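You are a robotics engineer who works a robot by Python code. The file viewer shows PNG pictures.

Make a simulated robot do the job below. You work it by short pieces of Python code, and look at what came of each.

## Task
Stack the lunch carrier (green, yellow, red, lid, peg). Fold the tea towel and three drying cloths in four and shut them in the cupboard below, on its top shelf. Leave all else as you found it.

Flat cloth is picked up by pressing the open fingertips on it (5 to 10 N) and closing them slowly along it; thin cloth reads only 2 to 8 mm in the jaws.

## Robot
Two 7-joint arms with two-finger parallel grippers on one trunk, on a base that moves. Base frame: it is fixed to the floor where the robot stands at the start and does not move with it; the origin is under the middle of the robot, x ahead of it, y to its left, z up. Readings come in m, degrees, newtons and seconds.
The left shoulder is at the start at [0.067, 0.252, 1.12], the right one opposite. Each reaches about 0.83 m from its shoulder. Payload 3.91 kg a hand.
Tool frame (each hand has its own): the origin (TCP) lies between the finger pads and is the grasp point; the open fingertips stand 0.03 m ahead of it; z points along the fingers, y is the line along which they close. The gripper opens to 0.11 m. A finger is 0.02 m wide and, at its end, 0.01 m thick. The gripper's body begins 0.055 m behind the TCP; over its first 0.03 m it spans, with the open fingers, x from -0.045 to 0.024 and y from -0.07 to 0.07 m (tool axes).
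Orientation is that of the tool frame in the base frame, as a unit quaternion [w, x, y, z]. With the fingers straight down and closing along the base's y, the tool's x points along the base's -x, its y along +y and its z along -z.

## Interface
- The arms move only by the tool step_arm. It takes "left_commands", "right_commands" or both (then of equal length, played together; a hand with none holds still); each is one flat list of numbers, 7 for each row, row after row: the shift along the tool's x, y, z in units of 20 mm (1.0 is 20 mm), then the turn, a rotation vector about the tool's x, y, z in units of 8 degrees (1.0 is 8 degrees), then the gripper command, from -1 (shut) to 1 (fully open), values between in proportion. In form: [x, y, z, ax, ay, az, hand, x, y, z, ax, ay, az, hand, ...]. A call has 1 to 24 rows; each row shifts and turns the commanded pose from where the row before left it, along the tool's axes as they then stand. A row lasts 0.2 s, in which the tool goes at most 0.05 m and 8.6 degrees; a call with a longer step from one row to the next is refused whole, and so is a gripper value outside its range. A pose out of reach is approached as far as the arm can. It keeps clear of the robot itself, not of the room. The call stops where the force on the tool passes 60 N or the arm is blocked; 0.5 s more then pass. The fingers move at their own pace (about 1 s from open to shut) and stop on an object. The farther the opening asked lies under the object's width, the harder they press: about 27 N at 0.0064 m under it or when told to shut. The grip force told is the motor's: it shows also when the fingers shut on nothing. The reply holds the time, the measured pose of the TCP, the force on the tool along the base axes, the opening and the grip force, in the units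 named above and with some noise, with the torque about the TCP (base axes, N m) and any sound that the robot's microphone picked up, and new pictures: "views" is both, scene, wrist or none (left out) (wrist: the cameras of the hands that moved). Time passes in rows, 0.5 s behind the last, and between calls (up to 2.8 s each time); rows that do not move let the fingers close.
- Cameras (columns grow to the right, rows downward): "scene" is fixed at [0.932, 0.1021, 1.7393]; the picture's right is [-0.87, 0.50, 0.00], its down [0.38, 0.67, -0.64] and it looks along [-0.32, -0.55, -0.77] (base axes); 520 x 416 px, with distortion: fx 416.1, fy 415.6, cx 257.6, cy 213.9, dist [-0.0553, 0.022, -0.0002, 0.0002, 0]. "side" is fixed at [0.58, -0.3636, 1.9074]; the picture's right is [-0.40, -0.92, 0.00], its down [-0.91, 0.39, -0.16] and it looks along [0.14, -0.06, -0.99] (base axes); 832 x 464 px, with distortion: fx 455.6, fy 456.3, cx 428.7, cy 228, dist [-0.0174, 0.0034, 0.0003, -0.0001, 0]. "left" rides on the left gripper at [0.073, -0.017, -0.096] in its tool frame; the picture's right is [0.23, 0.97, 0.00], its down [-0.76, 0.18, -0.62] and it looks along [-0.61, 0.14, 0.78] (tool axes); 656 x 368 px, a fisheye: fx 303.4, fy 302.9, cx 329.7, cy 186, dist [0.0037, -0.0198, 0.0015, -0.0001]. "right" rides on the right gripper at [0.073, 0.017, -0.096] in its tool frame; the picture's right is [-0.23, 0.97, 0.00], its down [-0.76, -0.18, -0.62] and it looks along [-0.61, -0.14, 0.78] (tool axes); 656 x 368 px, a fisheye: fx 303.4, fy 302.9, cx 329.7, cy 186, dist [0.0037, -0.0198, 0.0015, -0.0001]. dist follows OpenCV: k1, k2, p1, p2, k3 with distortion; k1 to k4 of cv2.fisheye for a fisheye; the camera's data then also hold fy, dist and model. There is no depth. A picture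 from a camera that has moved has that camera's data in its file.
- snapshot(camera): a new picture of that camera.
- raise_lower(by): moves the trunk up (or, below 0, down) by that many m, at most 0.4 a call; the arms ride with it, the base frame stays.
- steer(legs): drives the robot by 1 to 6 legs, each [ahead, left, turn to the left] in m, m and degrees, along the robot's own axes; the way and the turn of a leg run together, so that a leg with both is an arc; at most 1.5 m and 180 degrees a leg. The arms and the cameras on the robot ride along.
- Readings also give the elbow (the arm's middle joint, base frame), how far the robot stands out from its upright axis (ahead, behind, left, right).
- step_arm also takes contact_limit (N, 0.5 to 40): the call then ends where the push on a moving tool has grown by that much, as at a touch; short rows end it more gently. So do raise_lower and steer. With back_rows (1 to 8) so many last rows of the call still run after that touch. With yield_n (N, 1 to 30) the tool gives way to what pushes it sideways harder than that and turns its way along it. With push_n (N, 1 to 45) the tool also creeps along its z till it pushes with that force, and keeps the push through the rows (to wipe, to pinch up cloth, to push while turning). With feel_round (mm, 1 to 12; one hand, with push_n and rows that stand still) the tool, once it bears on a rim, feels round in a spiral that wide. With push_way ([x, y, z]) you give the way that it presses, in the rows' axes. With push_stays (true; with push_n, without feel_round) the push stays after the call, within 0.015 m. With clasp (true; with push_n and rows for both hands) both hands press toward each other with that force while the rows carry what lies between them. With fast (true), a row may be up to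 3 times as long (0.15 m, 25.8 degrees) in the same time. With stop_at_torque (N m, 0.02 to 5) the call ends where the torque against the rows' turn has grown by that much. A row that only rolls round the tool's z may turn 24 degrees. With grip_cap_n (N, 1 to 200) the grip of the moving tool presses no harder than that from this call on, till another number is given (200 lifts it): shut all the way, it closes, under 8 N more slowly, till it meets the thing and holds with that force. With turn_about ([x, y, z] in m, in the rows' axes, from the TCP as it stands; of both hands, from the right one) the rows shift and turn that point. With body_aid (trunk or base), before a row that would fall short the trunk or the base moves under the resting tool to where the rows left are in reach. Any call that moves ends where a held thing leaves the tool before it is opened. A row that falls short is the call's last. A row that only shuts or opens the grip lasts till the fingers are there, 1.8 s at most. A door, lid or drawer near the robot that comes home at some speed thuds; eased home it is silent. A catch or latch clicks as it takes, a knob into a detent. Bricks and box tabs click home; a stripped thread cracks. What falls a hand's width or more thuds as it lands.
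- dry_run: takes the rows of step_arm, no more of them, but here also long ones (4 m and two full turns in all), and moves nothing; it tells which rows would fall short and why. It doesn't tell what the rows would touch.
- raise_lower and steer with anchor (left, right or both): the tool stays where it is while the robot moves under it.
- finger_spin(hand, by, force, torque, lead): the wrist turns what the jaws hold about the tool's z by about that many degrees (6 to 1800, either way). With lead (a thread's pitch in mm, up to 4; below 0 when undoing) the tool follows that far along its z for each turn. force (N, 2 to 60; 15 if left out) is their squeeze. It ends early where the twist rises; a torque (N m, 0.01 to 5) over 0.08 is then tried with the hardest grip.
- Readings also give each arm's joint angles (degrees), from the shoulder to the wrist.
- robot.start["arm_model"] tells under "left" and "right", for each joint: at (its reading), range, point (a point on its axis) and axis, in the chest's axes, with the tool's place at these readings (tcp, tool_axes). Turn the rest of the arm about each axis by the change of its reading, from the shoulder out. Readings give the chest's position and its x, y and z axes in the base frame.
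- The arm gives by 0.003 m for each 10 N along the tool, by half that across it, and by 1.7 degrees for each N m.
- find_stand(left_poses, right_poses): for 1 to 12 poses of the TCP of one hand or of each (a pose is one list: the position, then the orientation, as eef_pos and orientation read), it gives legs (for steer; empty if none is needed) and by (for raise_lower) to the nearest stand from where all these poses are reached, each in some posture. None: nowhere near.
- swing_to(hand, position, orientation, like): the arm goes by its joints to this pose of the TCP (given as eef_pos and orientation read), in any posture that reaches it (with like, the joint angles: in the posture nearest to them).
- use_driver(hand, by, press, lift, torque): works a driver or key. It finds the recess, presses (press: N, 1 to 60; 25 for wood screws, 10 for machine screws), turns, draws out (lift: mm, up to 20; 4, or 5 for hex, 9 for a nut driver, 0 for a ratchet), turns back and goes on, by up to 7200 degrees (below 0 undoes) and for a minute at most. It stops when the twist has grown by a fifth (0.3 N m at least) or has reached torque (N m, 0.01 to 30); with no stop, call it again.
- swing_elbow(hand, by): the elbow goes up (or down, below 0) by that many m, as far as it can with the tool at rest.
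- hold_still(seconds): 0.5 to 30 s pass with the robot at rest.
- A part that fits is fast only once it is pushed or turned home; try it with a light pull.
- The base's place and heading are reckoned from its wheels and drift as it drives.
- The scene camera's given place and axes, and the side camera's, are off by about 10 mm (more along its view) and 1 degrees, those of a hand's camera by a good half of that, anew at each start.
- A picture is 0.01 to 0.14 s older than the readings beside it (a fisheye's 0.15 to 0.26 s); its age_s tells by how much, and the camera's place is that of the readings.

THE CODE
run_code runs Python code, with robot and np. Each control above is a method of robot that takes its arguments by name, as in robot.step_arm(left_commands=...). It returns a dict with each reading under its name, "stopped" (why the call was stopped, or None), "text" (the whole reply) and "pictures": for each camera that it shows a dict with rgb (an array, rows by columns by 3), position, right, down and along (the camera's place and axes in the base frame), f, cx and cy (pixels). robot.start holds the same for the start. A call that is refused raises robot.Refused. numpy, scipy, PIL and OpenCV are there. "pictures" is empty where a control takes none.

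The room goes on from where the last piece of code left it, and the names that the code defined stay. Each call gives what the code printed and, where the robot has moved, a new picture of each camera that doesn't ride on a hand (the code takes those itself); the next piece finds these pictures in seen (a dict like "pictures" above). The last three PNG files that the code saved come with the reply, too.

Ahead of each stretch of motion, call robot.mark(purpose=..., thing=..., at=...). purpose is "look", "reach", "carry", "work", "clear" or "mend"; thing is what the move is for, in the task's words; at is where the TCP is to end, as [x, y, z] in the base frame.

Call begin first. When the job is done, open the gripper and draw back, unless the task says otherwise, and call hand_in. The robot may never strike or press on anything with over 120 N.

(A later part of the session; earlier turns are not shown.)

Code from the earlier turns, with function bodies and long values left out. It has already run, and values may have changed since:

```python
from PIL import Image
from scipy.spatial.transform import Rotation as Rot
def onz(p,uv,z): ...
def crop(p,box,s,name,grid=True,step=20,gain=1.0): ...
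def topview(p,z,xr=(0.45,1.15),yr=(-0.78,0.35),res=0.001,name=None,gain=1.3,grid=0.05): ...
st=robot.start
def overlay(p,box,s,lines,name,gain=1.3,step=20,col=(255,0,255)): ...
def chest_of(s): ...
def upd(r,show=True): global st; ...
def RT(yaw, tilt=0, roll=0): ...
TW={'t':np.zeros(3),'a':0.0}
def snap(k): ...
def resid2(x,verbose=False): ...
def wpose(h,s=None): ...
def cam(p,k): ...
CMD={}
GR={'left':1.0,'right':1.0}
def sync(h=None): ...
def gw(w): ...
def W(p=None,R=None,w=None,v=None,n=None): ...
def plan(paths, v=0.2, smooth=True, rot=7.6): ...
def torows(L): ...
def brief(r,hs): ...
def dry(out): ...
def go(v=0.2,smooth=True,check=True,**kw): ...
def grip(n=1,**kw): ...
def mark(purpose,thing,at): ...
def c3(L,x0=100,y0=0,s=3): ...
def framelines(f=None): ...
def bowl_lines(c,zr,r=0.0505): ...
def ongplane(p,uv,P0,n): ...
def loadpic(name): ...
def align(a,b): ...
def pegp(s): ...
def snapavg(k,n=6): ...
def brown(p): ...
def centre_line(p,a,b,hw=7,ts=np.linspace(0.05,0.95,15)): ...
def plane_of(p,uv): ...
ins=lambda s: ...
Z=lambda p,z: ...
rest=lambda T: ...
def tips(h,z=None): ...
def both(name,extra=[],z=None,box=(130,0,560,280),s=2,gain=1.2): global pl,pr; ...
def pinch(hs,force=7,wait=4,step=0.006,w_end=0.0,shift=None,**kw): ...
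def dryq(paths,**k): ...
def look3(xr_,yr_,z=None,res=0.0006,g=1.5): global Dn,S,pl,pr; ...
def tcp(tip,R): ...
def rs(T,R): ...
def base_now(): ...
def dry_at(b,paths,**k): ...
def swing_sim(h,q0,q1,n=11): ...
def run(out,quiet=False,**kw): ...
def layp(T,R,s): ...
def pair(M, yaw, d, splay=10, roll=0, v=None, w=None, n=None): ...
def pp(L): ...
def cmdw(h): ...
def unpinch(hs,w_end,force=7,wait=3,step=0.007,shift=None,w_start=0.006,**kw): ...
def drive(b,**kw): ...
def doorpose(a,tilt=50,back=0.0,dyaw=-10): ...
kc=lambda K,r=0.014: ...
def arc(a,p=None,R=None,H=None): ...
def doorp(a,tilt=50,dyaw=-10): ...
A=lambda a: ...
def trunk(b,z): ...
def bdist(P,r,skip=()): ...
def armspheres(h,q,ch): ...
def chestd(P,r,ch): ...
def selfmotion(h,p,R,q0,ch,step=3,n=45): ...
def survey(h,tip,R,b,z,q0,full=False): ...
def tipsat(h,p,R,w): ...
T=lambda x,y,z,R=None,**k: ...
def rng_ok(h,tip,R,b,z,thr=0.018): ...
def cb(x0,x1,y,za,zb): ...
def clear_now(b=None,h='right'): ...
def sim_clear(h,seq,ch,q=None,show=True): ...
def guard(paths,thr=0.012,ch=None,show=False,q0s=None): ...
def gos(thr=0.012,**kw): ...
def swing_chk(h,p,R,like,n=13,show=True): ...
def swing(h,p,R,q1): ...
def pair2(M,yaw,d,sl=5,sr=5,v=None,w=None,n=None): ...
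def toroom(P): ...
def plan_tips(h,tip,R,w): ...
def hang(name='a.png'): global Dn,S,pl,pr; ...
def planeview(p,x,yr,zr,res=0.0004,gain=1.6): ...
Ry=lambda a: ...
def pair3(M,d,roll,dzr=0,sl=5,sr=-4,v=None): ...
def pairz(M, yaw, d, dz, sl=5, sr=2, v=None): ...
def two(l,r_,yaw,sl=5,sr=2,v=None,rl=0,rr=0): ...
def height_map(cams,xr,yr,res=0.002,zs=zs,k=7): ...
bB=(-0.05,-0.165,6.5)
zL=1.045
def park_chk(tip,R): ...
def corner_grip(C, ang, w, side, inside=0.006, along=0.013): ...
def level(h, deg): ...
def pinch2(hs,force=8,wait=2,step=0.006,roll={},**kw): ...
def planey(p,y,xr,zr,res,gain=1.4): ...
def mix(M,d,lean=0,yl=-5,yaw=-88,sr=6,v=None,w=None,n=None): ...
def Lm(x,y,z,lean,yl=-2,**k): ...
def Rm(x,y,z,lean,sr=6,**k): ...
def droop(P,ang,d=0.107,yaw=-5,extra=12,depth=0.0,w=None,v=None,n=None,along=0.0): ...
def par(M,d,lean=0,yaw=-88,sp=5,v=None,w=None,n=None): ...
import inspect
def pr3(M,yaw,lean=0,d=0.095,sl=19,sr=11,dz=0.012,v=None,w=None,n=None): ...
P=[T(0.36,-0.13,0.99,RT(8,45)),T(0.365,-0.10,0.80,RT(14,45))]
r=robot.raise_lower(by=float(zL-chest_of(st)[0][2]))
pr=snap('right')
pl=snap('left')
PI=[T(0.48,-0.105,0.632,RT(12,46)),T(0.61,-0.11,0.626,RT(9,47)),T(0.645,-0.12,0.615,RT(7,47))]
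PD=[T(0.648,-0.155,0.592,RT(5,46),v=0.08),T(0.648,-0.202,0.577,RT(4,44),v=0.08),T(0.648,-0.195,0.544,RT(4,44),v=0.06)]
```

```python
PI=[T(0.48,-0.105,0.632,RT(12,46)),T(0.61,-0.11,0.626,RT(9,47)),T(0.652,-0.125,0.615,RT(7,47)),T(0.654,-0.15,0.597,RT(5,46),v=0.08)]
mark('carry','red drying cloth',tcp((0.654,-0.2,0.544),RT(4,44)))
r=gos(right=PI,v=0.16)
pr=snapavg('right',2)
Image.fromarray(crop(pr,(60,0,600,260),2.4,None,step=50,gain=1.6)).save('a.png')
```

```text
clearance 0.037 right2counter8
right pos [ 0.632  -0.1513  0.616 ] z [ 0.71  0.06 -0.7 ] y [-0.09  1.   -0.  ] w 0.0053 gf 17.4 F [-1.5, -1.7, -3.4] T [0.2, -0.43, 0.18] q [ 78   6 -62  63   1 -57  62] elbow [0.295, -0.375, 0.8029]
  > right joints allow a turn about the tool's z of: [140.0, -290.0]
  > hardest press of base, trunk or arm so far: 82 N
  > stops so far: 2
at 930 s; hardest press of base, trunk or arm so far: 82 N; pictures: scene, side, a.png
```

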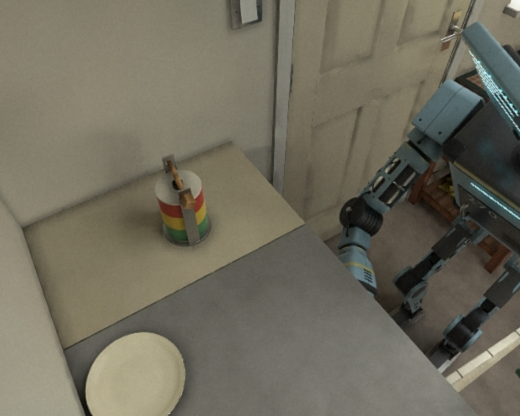

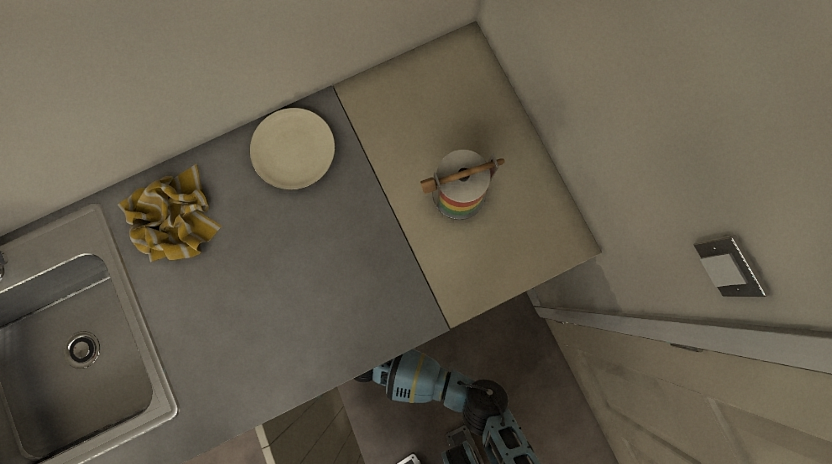

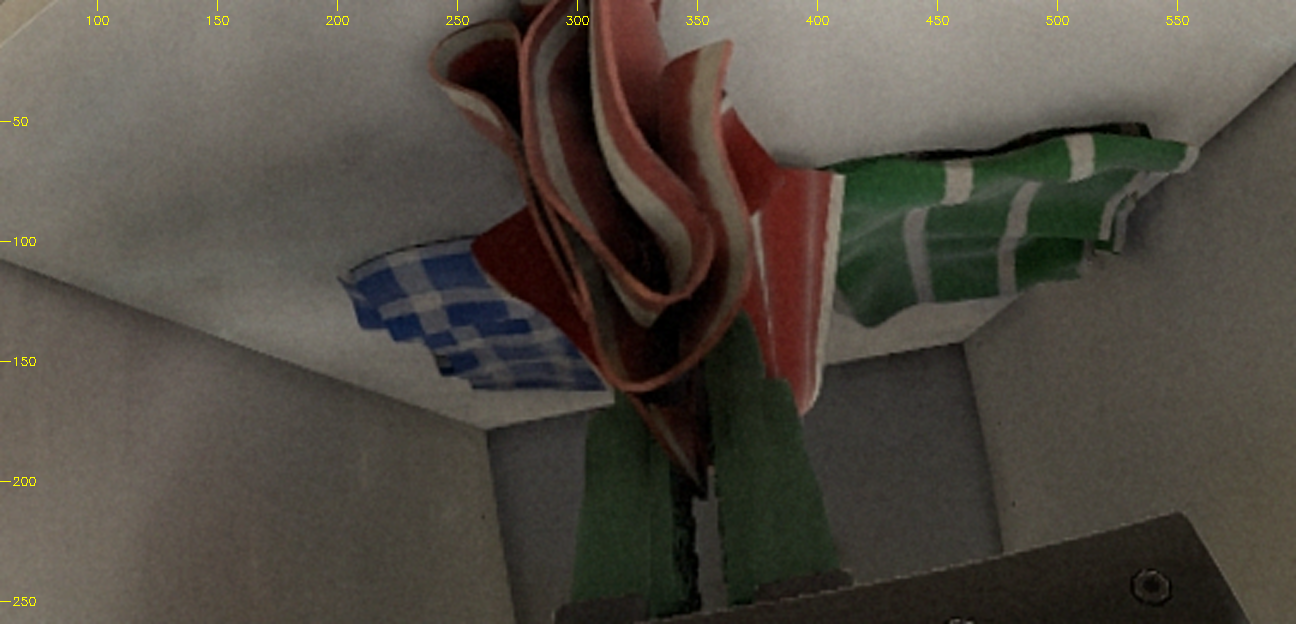

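```python
p,R=wpose('right'); tip=p+0.03*R[:,2]; print(tip, pr['position'] if 'position' in pr else pr.keys())
fw=np.array([np.cos(np.radians(5)),np.sin(np.radians(5)),0]); lf=np.array([-fw[1],fw[0],0])
L=[]
for dy in(-0.02,0,0.02):
    a=tip-0.065*fw+dy*lf
    L.append([[a[0],a[1],0.62],[a[0],a[1],0.523]])
for z in(0.6,0.58,0.56,0.54):
    a=tip-0.065*fw; L.append([[*(a-0.03*lf)[:2],z],[*(a+0.03*lf)[:2],z]])
overlay(pr,(160,0,480,220),4,L,'a.png',gain=1.9)
```

```text
[ 0.6534 -0.1494  0.5951] [ 0.5073 -0.1531  0.6296]
at 930 s; hardest press of base, trunk or arm so far: 82 N; pictures: a.png
```

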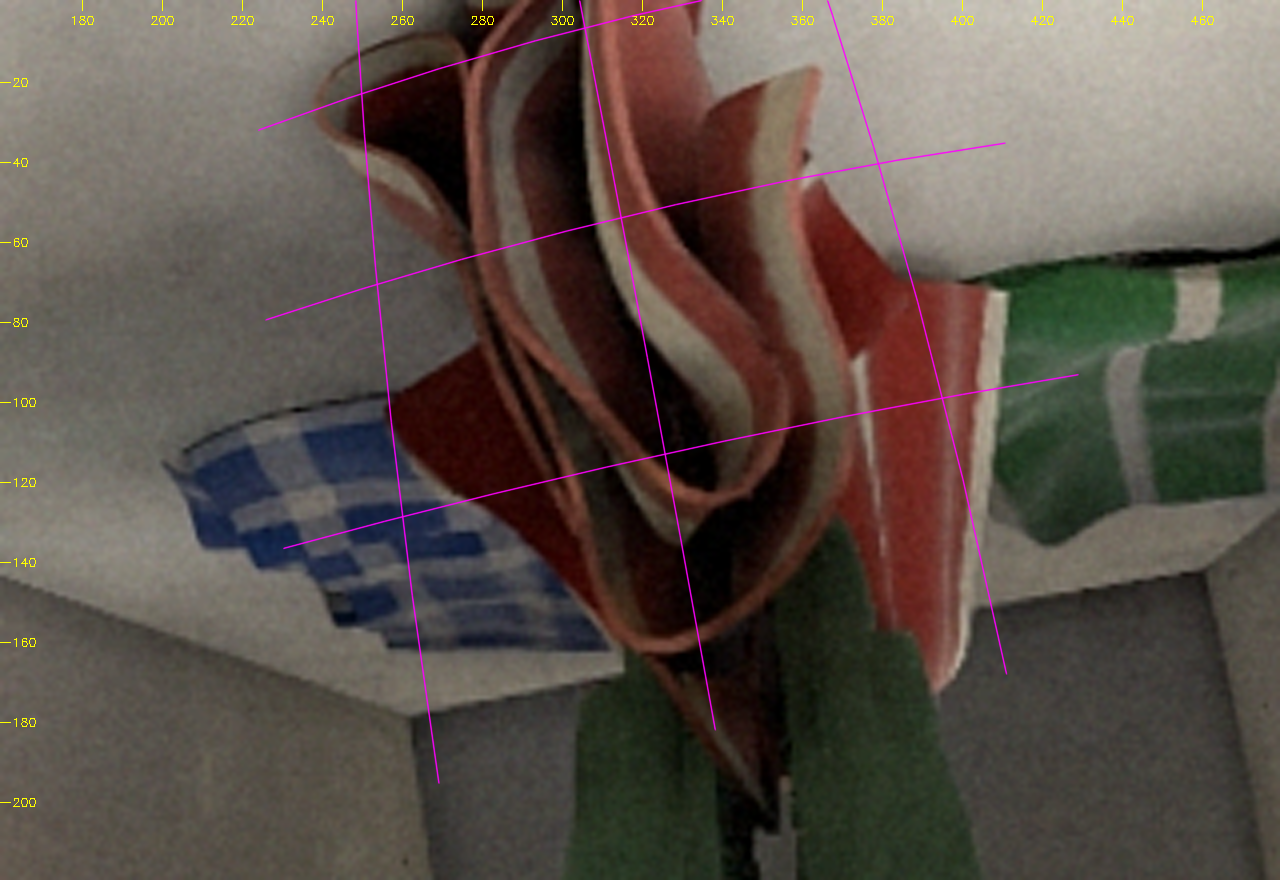

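```python
PD=[T(0.625,-0.175,0.618,RT(4,44)),T(0.585,-0.20,0.612,RT(3,41)),T(0.582,-0.205,0.58,RT(3,41),v=0.06),T(0.586,-0.205,0.553,RT(3,43),v=0.05)]
print(dryq(dict(right=PD))); print(guard(dict(right=PD),-1,show=True))
r=gos(right=PD,v=0.1)
pr=snapavg('right',2)
Image.fromarray(crop(pr,(60,0,600,260),2.4,None,step=50,gain=1.6)).save('a.png')
```

```text
every row is in reach
   right 0 [ 0.604 -0.176  0.64 ] min 0.036 counter10 [ 75  16 -60  79   5 -65  60] elbow [ 0.28 -0.43  0.8 ] err 0.000
   right 1 [ 0.565 -0.201  0.635] min 0.039 counter10 [ 71  21 -59  89   6 -71  61] elbow [ 0.27 -0.46  0.79] err 0.000
   right 2 [ 0.562 -0.206  0.603] min 0.053 rwall14 [ 69  21 -60  85   4 -66  63] elbow [ 0.26 -0.46  0.78] err 0.000
   right 3 [ 0.566 -0.206  0.575] min 0.053 rwall14 [ 67  19 -61  80   0 -61  65] elbow [ 0.25 -0.45  0.77] err 0.000
(np.float64(0.03649623514818694), 'right0counter10')
clearance 0.036 right0counter10
right pos [ 0.5654 -0.206   0.5735] z [ 0.68  0.03 -0.73] y [-0.05  1.   -0.  ] w 0.0052 gf 17.9 F [-1.4, -1.8, -1.7] T [0.17, -0.4, 0.17] q [ 68  16 -61  79  -1 -62  65] elbow [0.252, -0.437, 0.769]
  > right joints allow a turn about the tool's z of: [150.0, -300.0]
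  > hardest press of base, trunk or arm so far: 82 N
  > stops so far: 2
at 933 s; hardest press of base, trunk or arm so far: 82 N; pictures: scene, side, a.png
```

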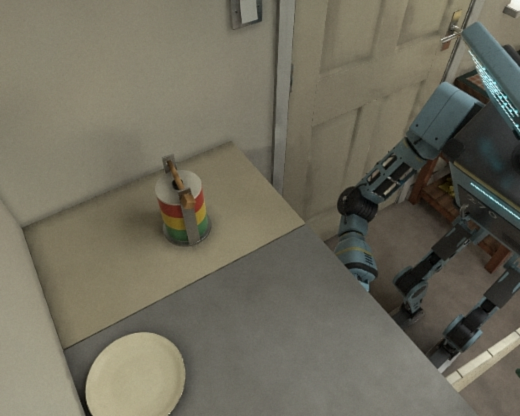

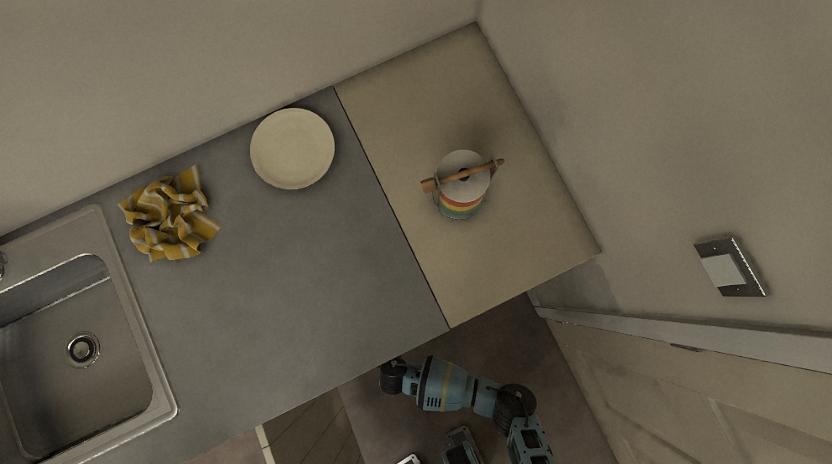

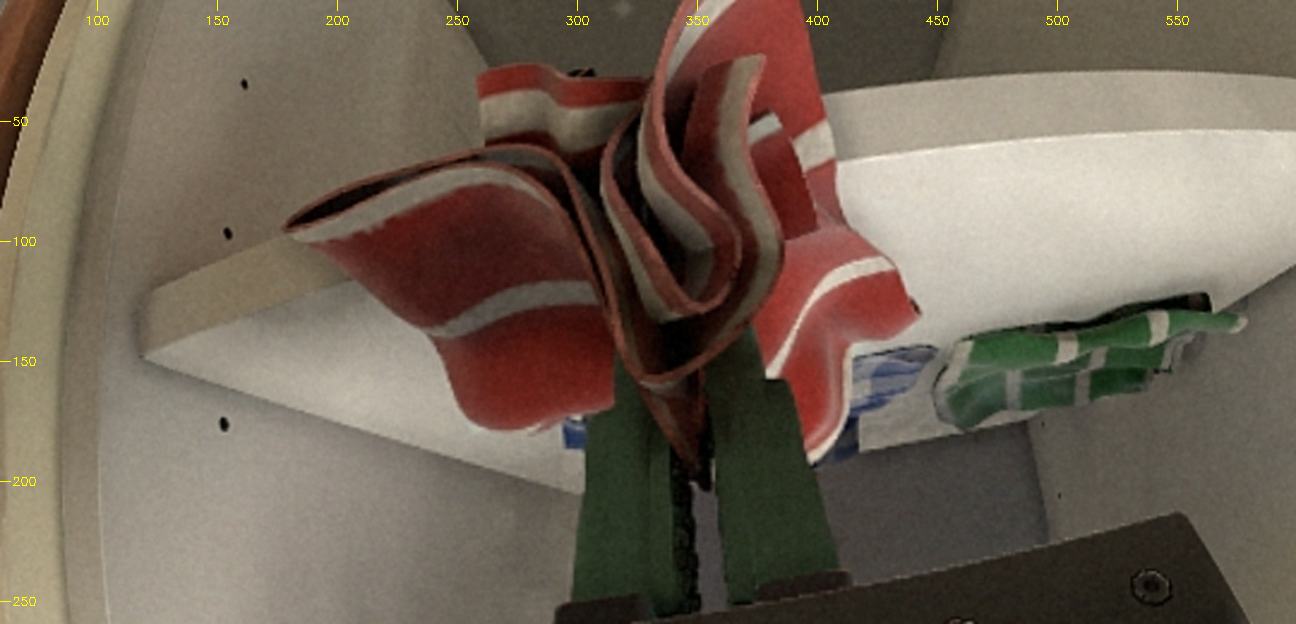

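```python
PD=[T(0.595,-0.206,0.546,RT(3,44),v=0.04),T(0.625,-0.211,0.545,RT(3,44),v=0.05),T(0.656,-0.213,0.545,RT(3,44),v=0.05)]
print(dryq(dict(right=PD))); print(guard(dict(right=PD),-1,show=True))
r=gos(right=PD,v=0.1)
pr=snapavg('right',2)
Image.fromarray(crop(pr,(60,0,600,260),2.4,None,step=50,gain=1.6)).save('a.png')
```

```text
every row is in reach
   right 0 [ 0.574 -0.207  0.568] min 0.051 rwall14 [ 67  18 -61  77  -2 -58  66] elbow [ 0.25 -0.45  0.77] err 0.000
   right 1 [ 0.604 -0.212  0.567] min 0.045 rwall14 [ 71  16 -60  70   1 -54  63] elbow [ 0.27 -0.44  0.78] err 0.000
   right 2 [ 0.635 -0.214  0.567] min 0.038 rwall8 [ 74  13 -60  61   3 -49  61] elbow [ 0.28 -0.42  0.79] err 0.000
(np.float64(0.03773925211172448), 'right2rwall8')
clearance 0.038 right2rwall8
right pos [ 0.634  -0.2137  0.5649] z [ 0.69  0.04 -0.72] y [-0.06  1.   -0.  ] w 0.0052 gf 17.7 F [-2.1, -1.8, -1.7] T [0.2, -0.41, 0.19] q [ 75  11 -60  59   2 -50  61] elbow [0.2831, -0.403, 0.7911]
  > right joints allow a turn about the tool's z of: [150.0, -290.0]
  > hardest press of base, trunk or arm so far: 82 N
  > stops so far: 2
at 936 s; hardest press of base, trunk or arm so far: 82 N; pictures: scene, side, a.png
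```

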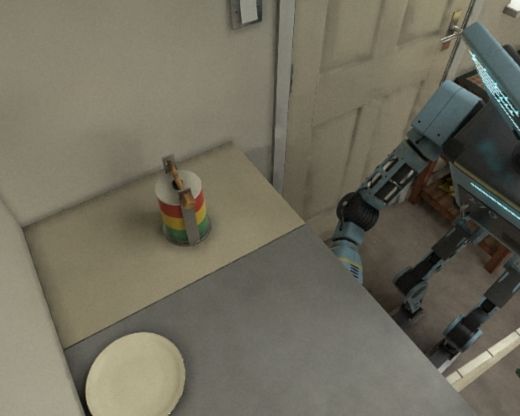

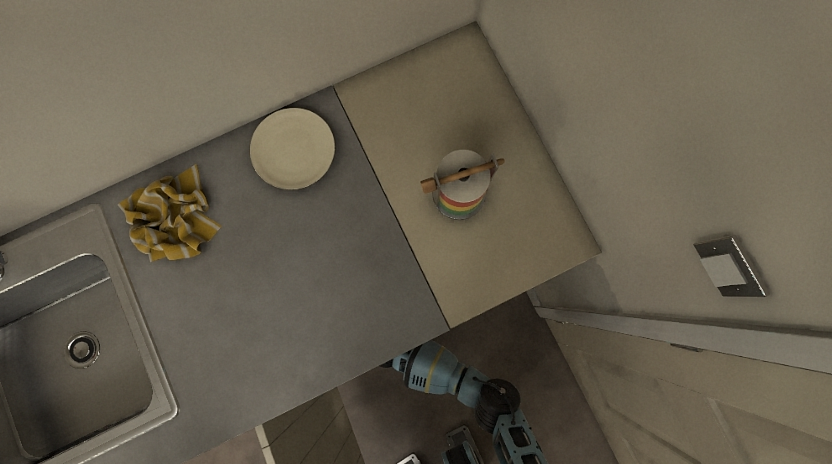

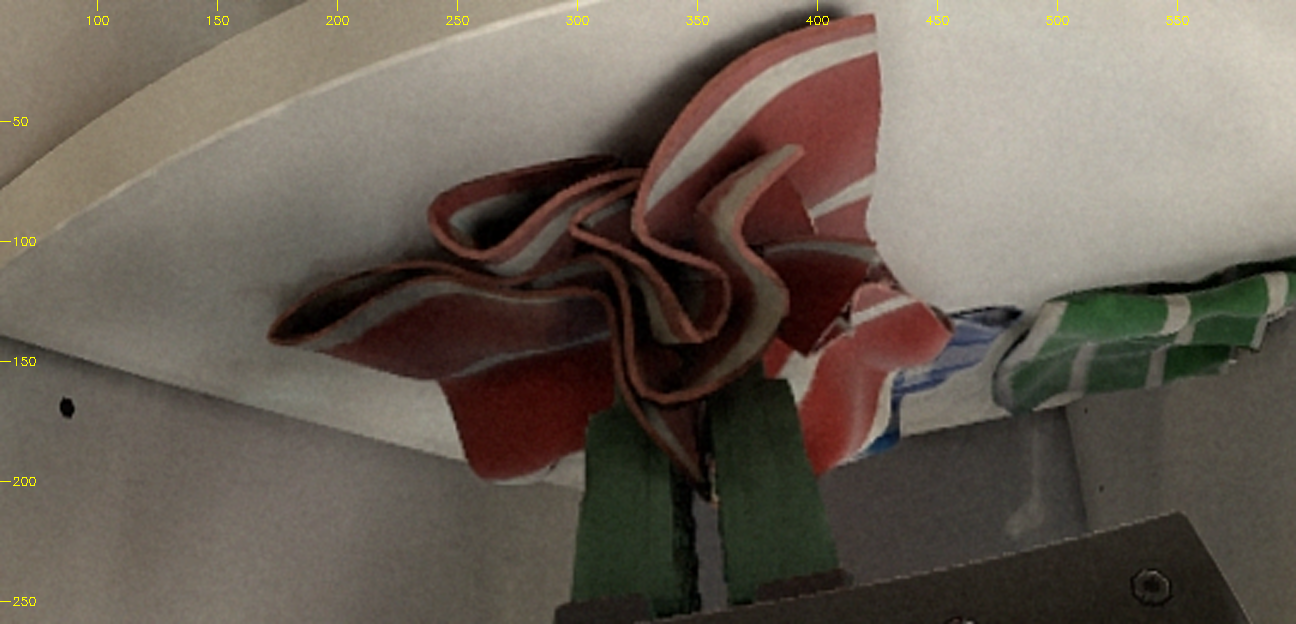

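```python
pr=snapavg('right',8)
c=crop(pr,(160,30,420,200),5,None,step=20,gain=1.0).astype(float)
c=(255*(np.clip(c/140,0,1))**0.6).astype(np.uint8); Image.fromarray(c).save('a.png')
print([onz(pr,u,z).round(3) for u,z in [((424,6),0.525),((170,142),0.545),((240,88),0.53),((315,65),0.525),((394,62),0.54),((456,135),0.53),((258,197),0.545),((200,35),0.523),((290,0),0.523)]])
```

```text
[array([ 0.58 , -0.181,  0.525]), array([ 0.595, -0.271,  0.545]), array([ 0.599, -0.244,  0.53 ]), array([ 0.604, -0.218,  0.525]), array([ 0.586, -0.194,  0.54 ]), array([ 0.725, -0.13 ,  0.53 ]), array([ 0.756, -0.296,  0.545]), array([ 0.574, -0.247,  0.523]), array([ 0.57 , -0.219,  0.523])]
at 936 s; hardest press of base, trunk or arm so far: 82 N; pictures: a.png
```

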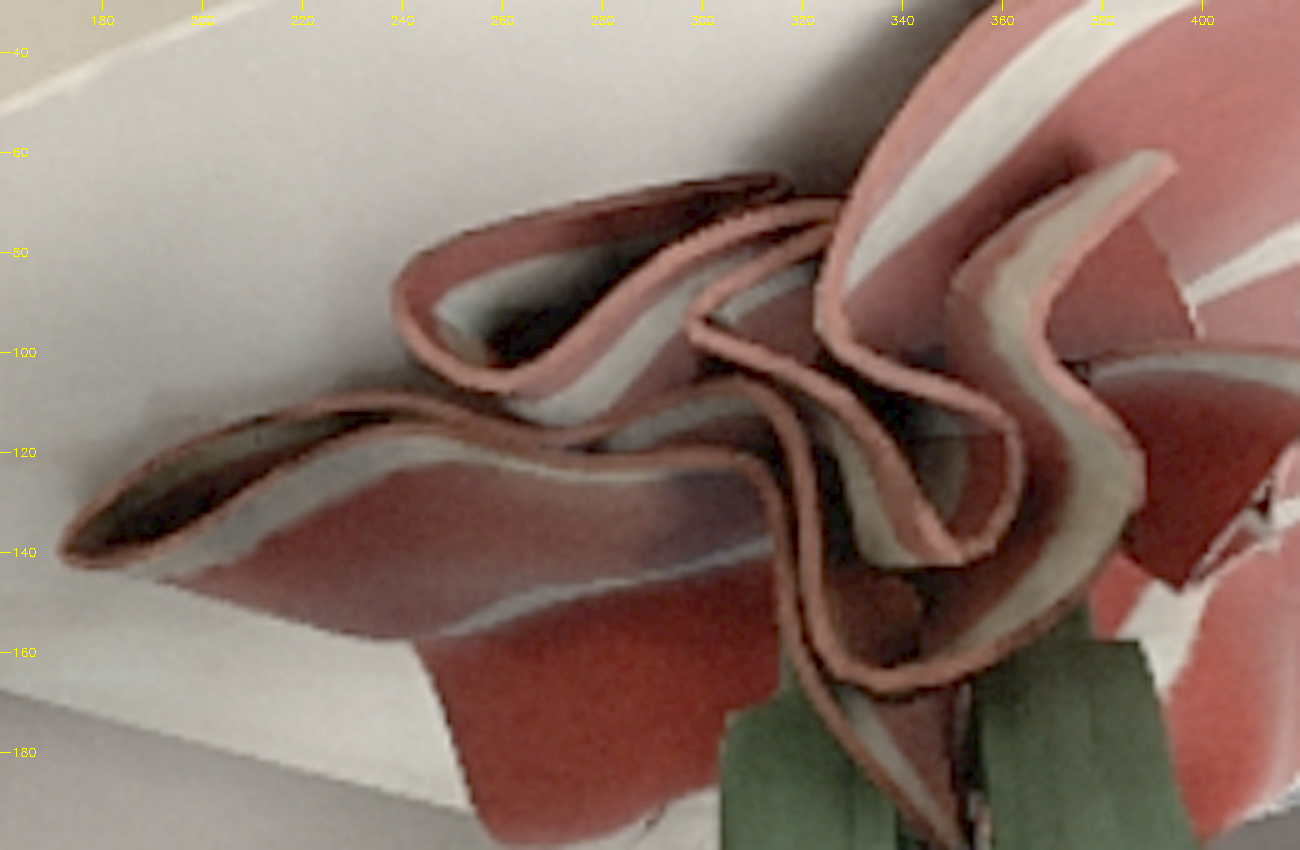

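```python
Rr=RT(3,44)
mark('clear','red drying cloth',tcp((0.375,-0.11,0.635),RT(15,42)))
r=unpinch(['right'],0.086,force=7,w_start=0.012,step=0.008,push_way=list(map(float,Rr.T@[0,0,-1.])),wait=4)
pr=snapavg('right',2)
Image.fromarray(crop(pr,(60,0,600,260),2.4,None,step=50,gain=1.6)).save('a.png')
```

```text
right pos [ 0.6351 -0.2135  0.5599] z [ 0.7   0.05 -0.71] y [-0.05  1.    0.01] w 0.0854 gf 0.0 F [-1.5, -4.0, 7.2] T [0.6, -0.56, 0.13] q [ 74  10 -60  58   1 -48  62] elbow [0.2809, -0.4, 0.789]
  > left_mean force: [0.41, -1.26, 0.08]
  > right_mean force: [-1.69, -3.59, 6.0]
  > right joints allow a turn about the tool's z of: [150.0, -290.0]
  > hardest press of base, trunk or arm so far: 82 N
  > stops so far: 2
at 941 s; hardest press of base, trunk or arm so far: 82 N; pictures: scene, side, a.png
```

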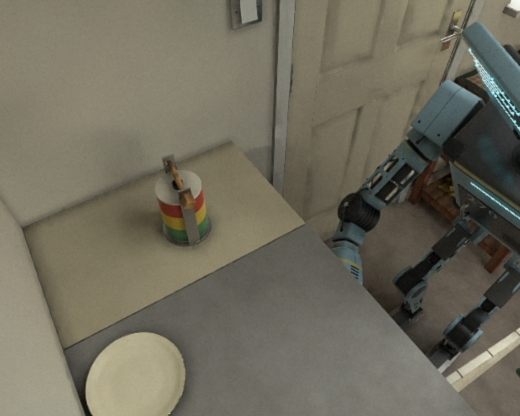

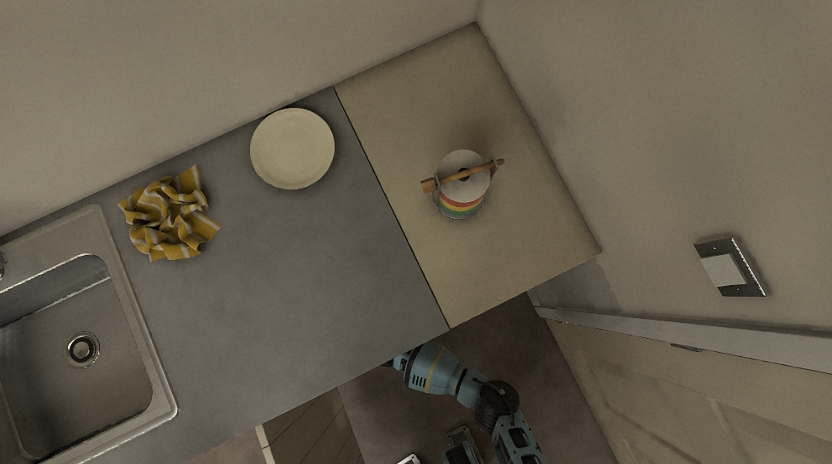

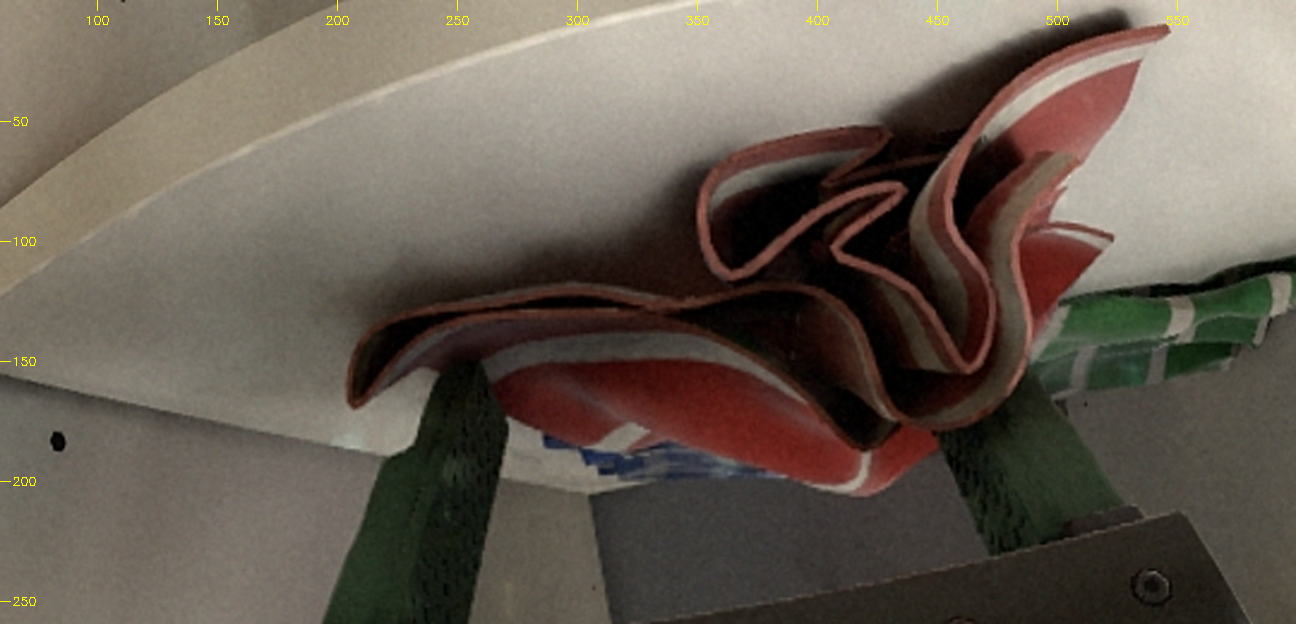

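```python
PO=[T(0.654,-0.213,0.57,RT(3,44),v=0.06),T(0.64,-0.20,0.615,RT(4,42))]
r=gos(right=PO,v=0.1)
pr=snapavg('right',6)
def gam(c,hi=150,g=0.65): return (255*(np.clip(c.astype(float)/hi,0,1))**g).astype(np.uint8)
Image.fromarray(gam(crop(pr,(130,0,530,200),3.2,None,step=20))).save('a.png')
Image.fromarray(gam(topview(pr,0.533,(0.54,0.86),(-0.35,0.0),0.0004,None,gain=1.0))).save('b.png')
```

```text
clearance 0.033 right1counter8
right pos [ 0.6202 -0.2007  0.6353] z [ 0.66  0.04 -0.75] y [-0.07  1.   -0.01] w 0.086 gf 0.1 F [-1.5, -1.8, -3.1] T [0.19, -0.42, 0.16] q [ 77  14 -59  75   9 -65  56] elbow [0.2921, -0.4231, 0.8011]
  > right joints allow a turn about the tool's z of: [150.0, -290.0]
  > hardest press of base, trunk or arm so far: 82 N
  > stops so far: 2
at 943 s; hardest press of base, trunk or arm so far: 82 N; pictures: scene, side, a.png, b.png
```

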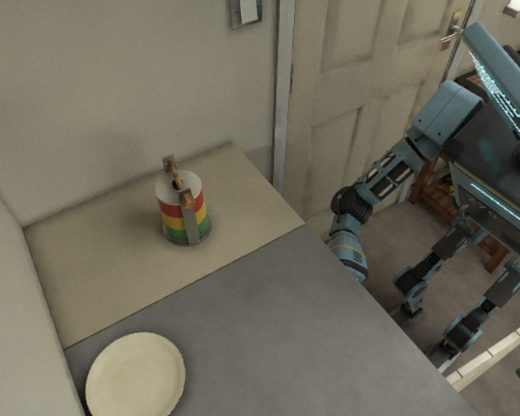

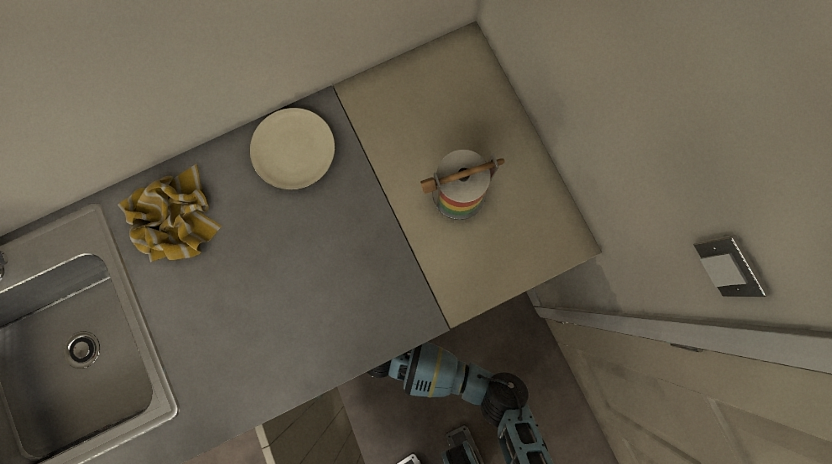

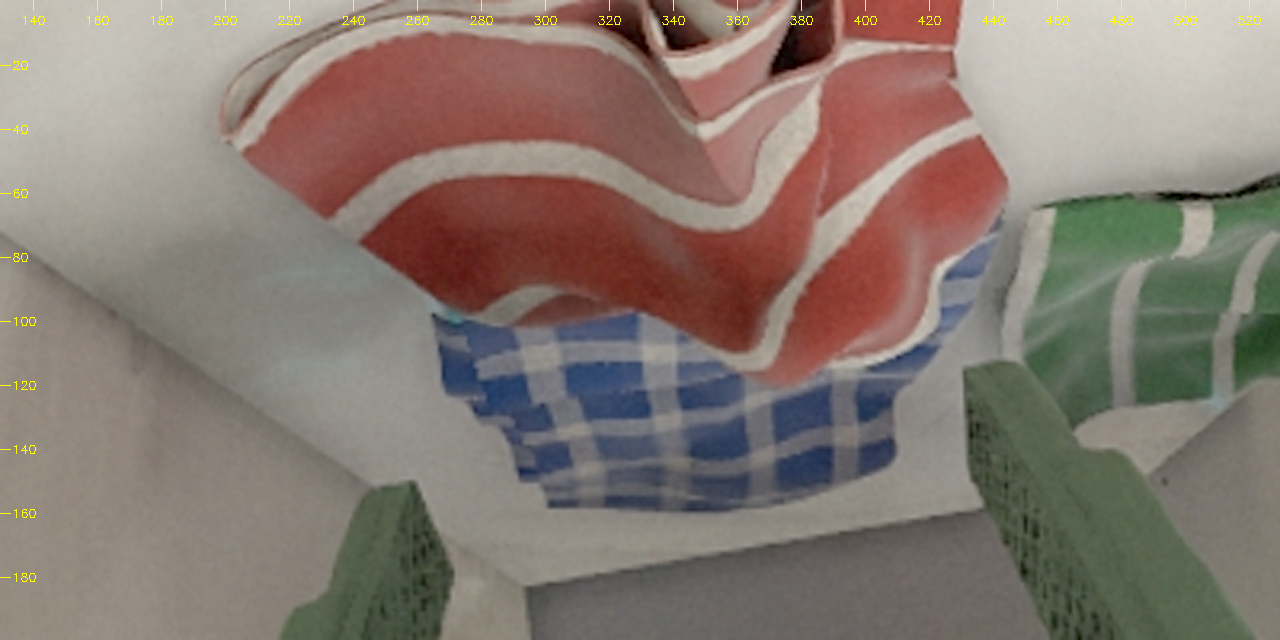

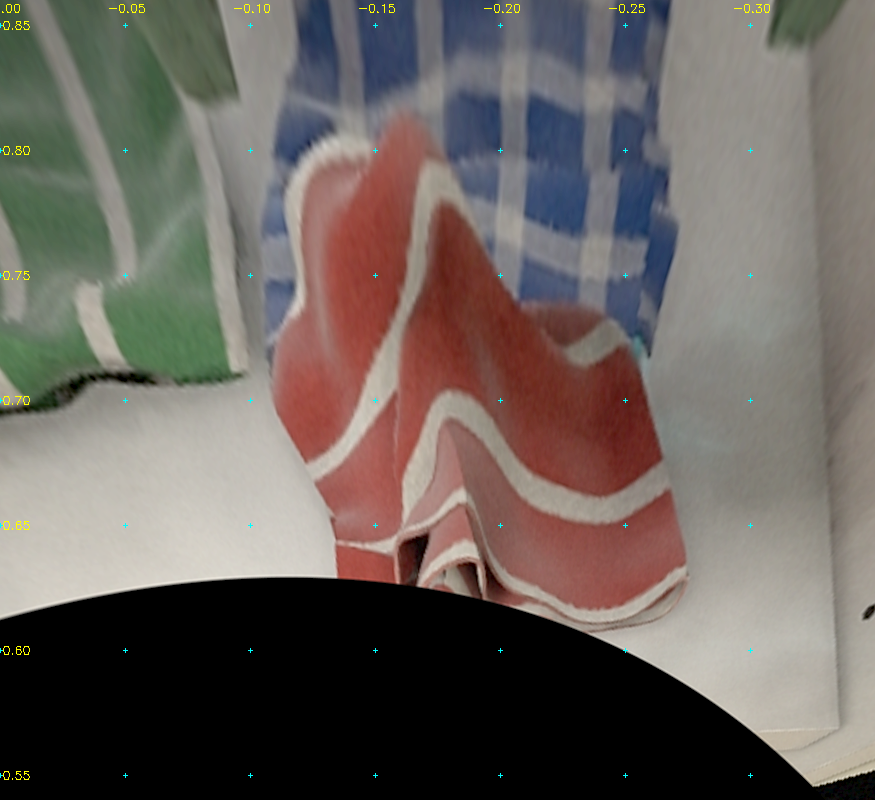

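```python
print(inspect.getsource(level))
Rs=RT(7,43)
tipS=(0.682,-0.177,0.54)
tp=plan_tips('right',(0.682,-0.177,0.535),Rs,0.062); print(type(tp), np.array(tp).shape)
c=overlay(pr,(130,0,530,200),3.2,[np.array(t) for t in tp],None,gain=1.6); Image.fromarray(c).save('a.png')
PS=[T(0.675,-0.178,0.585,Rs,w=0.062),T(*tipS,Rs,w=0.062,v=0.06)]
print(dryq(dict(right=PS))); print(guard(dict(right=PS),-1,show=True))
```

```text
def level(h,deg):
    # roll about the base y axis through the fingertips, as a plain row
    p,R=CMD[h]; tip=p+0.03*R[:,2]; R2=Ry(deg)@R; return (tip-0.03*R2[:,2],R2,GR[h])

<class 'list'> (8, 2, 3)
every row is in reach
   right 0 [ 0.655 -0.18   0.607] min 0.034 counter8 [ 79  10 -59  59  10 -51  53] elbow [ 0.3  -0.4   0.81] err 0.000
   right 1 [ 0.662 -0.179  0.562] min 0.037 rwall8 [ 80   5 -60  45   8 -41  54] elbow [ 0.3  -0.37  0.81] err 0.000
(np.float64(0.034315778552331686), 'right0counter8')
at 943 s; hardest press of base, trunk or arm so far: 82 N; pictures: scene, side, a.png
```

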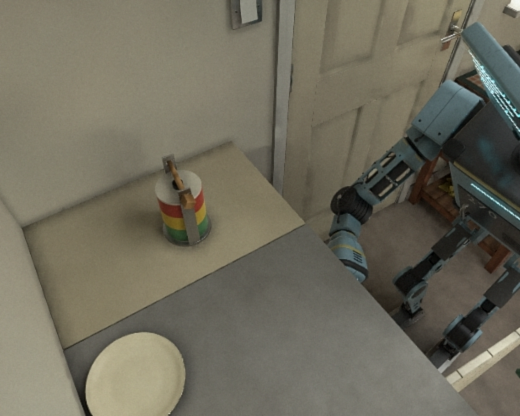

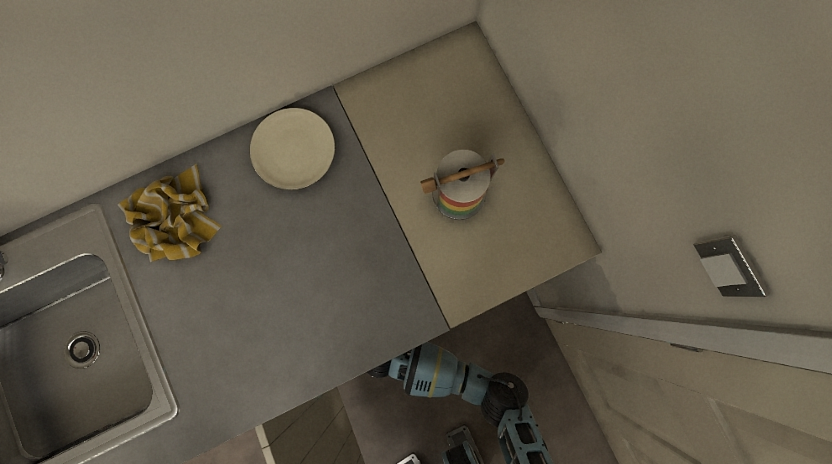

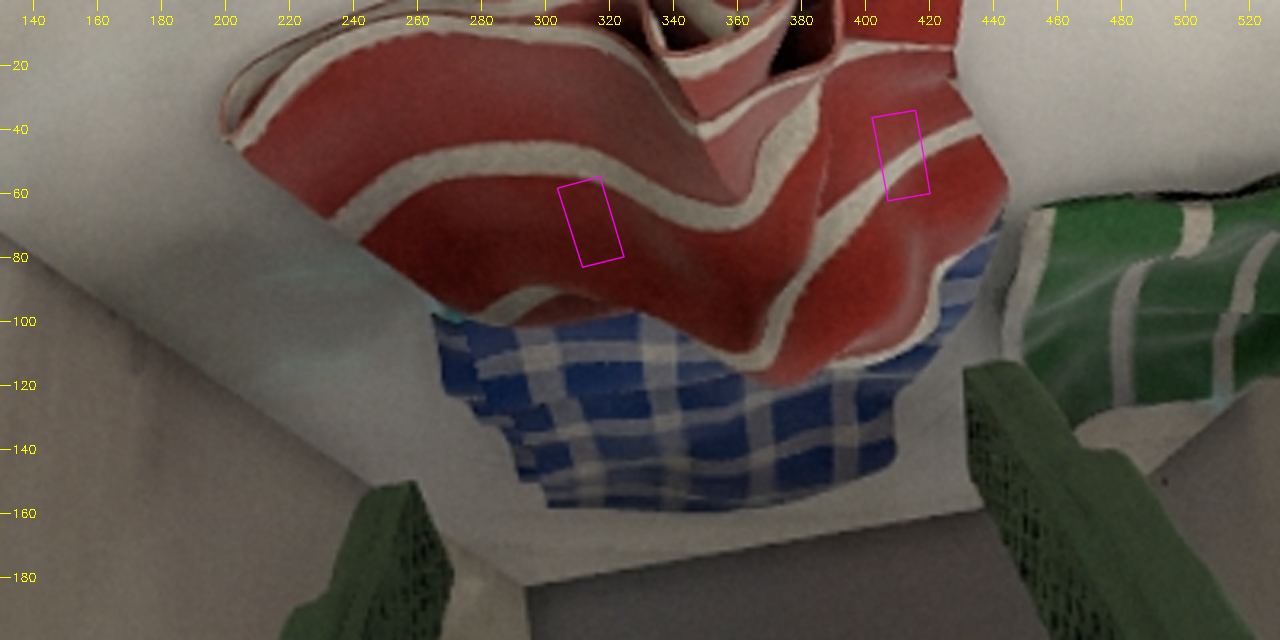

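```python
mark('work','red drying cloth',tcp(tipS,Rs))
PS=[T(0.675,-0.178,0.585,Rs,w=0.062),T(0.682,-0.177,0.543,Rs,w=0.062,v=0.06)]
r=gos(right=PS,v=0.12)
F0=np.array(st['right_ft_force']); T0=np.array(st['right_torque'])
pw=list(map(float,Rs.T@[0,0,-1.]))
r=run({'right':[(*CMD['right'],GR['right'])]*6},push_n=8,push_way=pw)
dF=np.array(st['right_ft_force'])-F0; dT=np.array(st['right_torque'])-T0
fw=Rs@np.array([0,0,1.]); fw[2]=0; fw/=np.linalg.norm(fw)
print('dF',dF,'dT',dT,'lever(left+)',(dT@fw)/dF[2])
pr=snapavg('right',3)
Image.fromarray(gam(crop(pr,(60,0,600,260),2.4,None,step=50))).save('a.png')
```

```text
clearance 0.034 right0counter8
right pos [ 0.6611 -0.1798  0.5617] z [ 0.67  0.08 -0.74] y [-0.12  0.99 -0.01] w 0.0622 gf 0.1 F [-1.6, -1.8, -2.7] T [0.22, -0.43, 0.17] q [ 80   2 -59  43   7 -42  53] elbow [0.301, -0.35, 0.8119]
  > right joints allow a turn about the tool's z of: [150.0, -270.0]
  > hardest press of base, trunk or arm so far: 82 N
  > stops so far: 2
right pos [ 0.6618 -0.1786  0.5586] z [ 0.68  0.09 -0.73] y [-0.13  0.99  0.  ] w 0.0617 gf 0.1 F [-2.3, -4.3, 8.4] T [0.48, -0.53, 0.16] q [ 80   2 -59  41   6 -40  54] elbow [0.3, -0.347, 0.8119]
  > left_mean force: [0.18, -1.13, -0.2]
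  > right_mean force: [-1.96, -3.5, 5.24]
  > right joints allow a turn about the tool's z of: [150.0, -270.0]
  > hardest press of base, trunk or arm so far: 82 N
  > stops so far: 2
dF [-0.7 -2.5 11.1] dT [ 0.26 -0.1  -0.01] lever(left+) 0.022150906764525132
at 947 s; hardest press of base, trunk or arm so far: 82 N; pictures: scene, side, a.png
```

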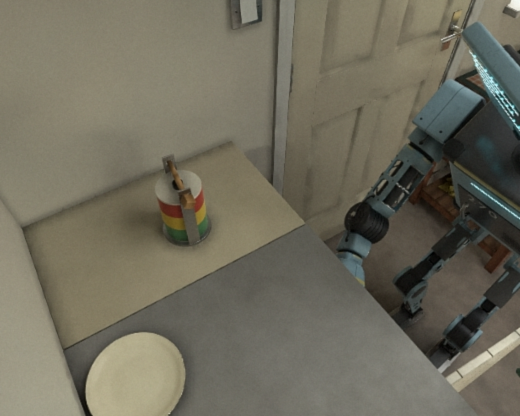

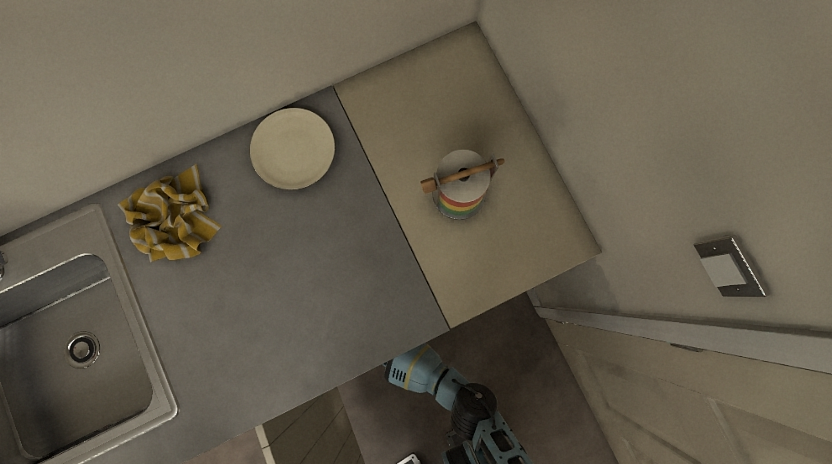

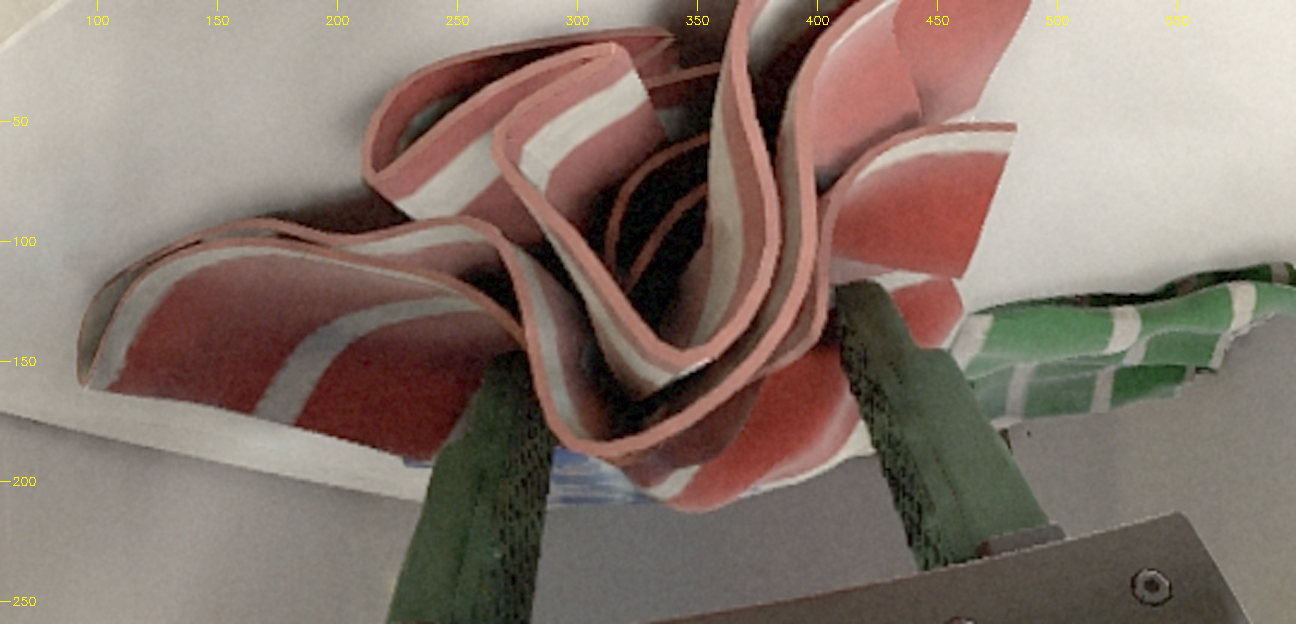

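```python
def rollx(h,deg,axis):
    p,R=CMD[h]; tip=p+0.03*R[:,2]; R2=Rot.from_rotvec(np.radians(deg)*np.array(axis)).as_matrix()@R; return (tip-0.03*R2[:,2],R2,GR[h])
def spread(h,w_end,force,roll,axis,shift=(0,0,0),step=0.007,wait=2,pw=None):
    p,R,g=rollx(h,roll,axis); w0=(g+1)*0.055; n=int(np.ceil(abs(w_end-w0)/step)); sh=np.array(shift,float)
    L=[(*CMD[h],GR[h])]+[(p,R,g)]*wait+[(p+sh*k/n,R,gw(w0+(w_end-w0)*k/n)) for k in range(1,n+1)]
    L.append(L[-1])
    kw={} if pw is None else dict(push_way=pw)
    return run({h:L},push_n=force,**kw)
r=spread('right',0.108,9,0.85,fw,shift=(0.002,-0.018,0),pw=pw)
dF=np.array(st['right_ft_force'])-F0; dT=np.array(st['right_torque'])-T0
print('dF',dF,'dT',dT,'lever(left+)',(dT@fw-0.022*dF[1])/dF[2])
pr=snapavg('right',3)
Image.fromarray(gam(crop(pr,(20,0,620,260),2.2,None,step=50))).save('a.png')
```

```text
right pos [ 0.6641 -0.1931  0.5574] z [ 0.67  0.1  -0.73] y [-0.13  0.99  0.02] w 0.1077 gf 0.0 F [-1.4, 1.4, 8.8] T [0.63, -0.52, 0.14] q [ 79   4 -58  43   8 -39  52] elbow [0.299, -0.361, 0.808]
  > right joints allow a turn about the tool's z of: [160.0, -270.0]
  > hardest press of base, trunk or arm so far: 82 N
  > stops so far: 2
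dF [ 0.2  3.2 11.5] dT [ 0.41 -0.09 -0.03] lever(left+) 0.028310928805780764
at 949 s; hardest press of base, trunk or arm so far: 82 N; pictures: scene, side, a.png
```

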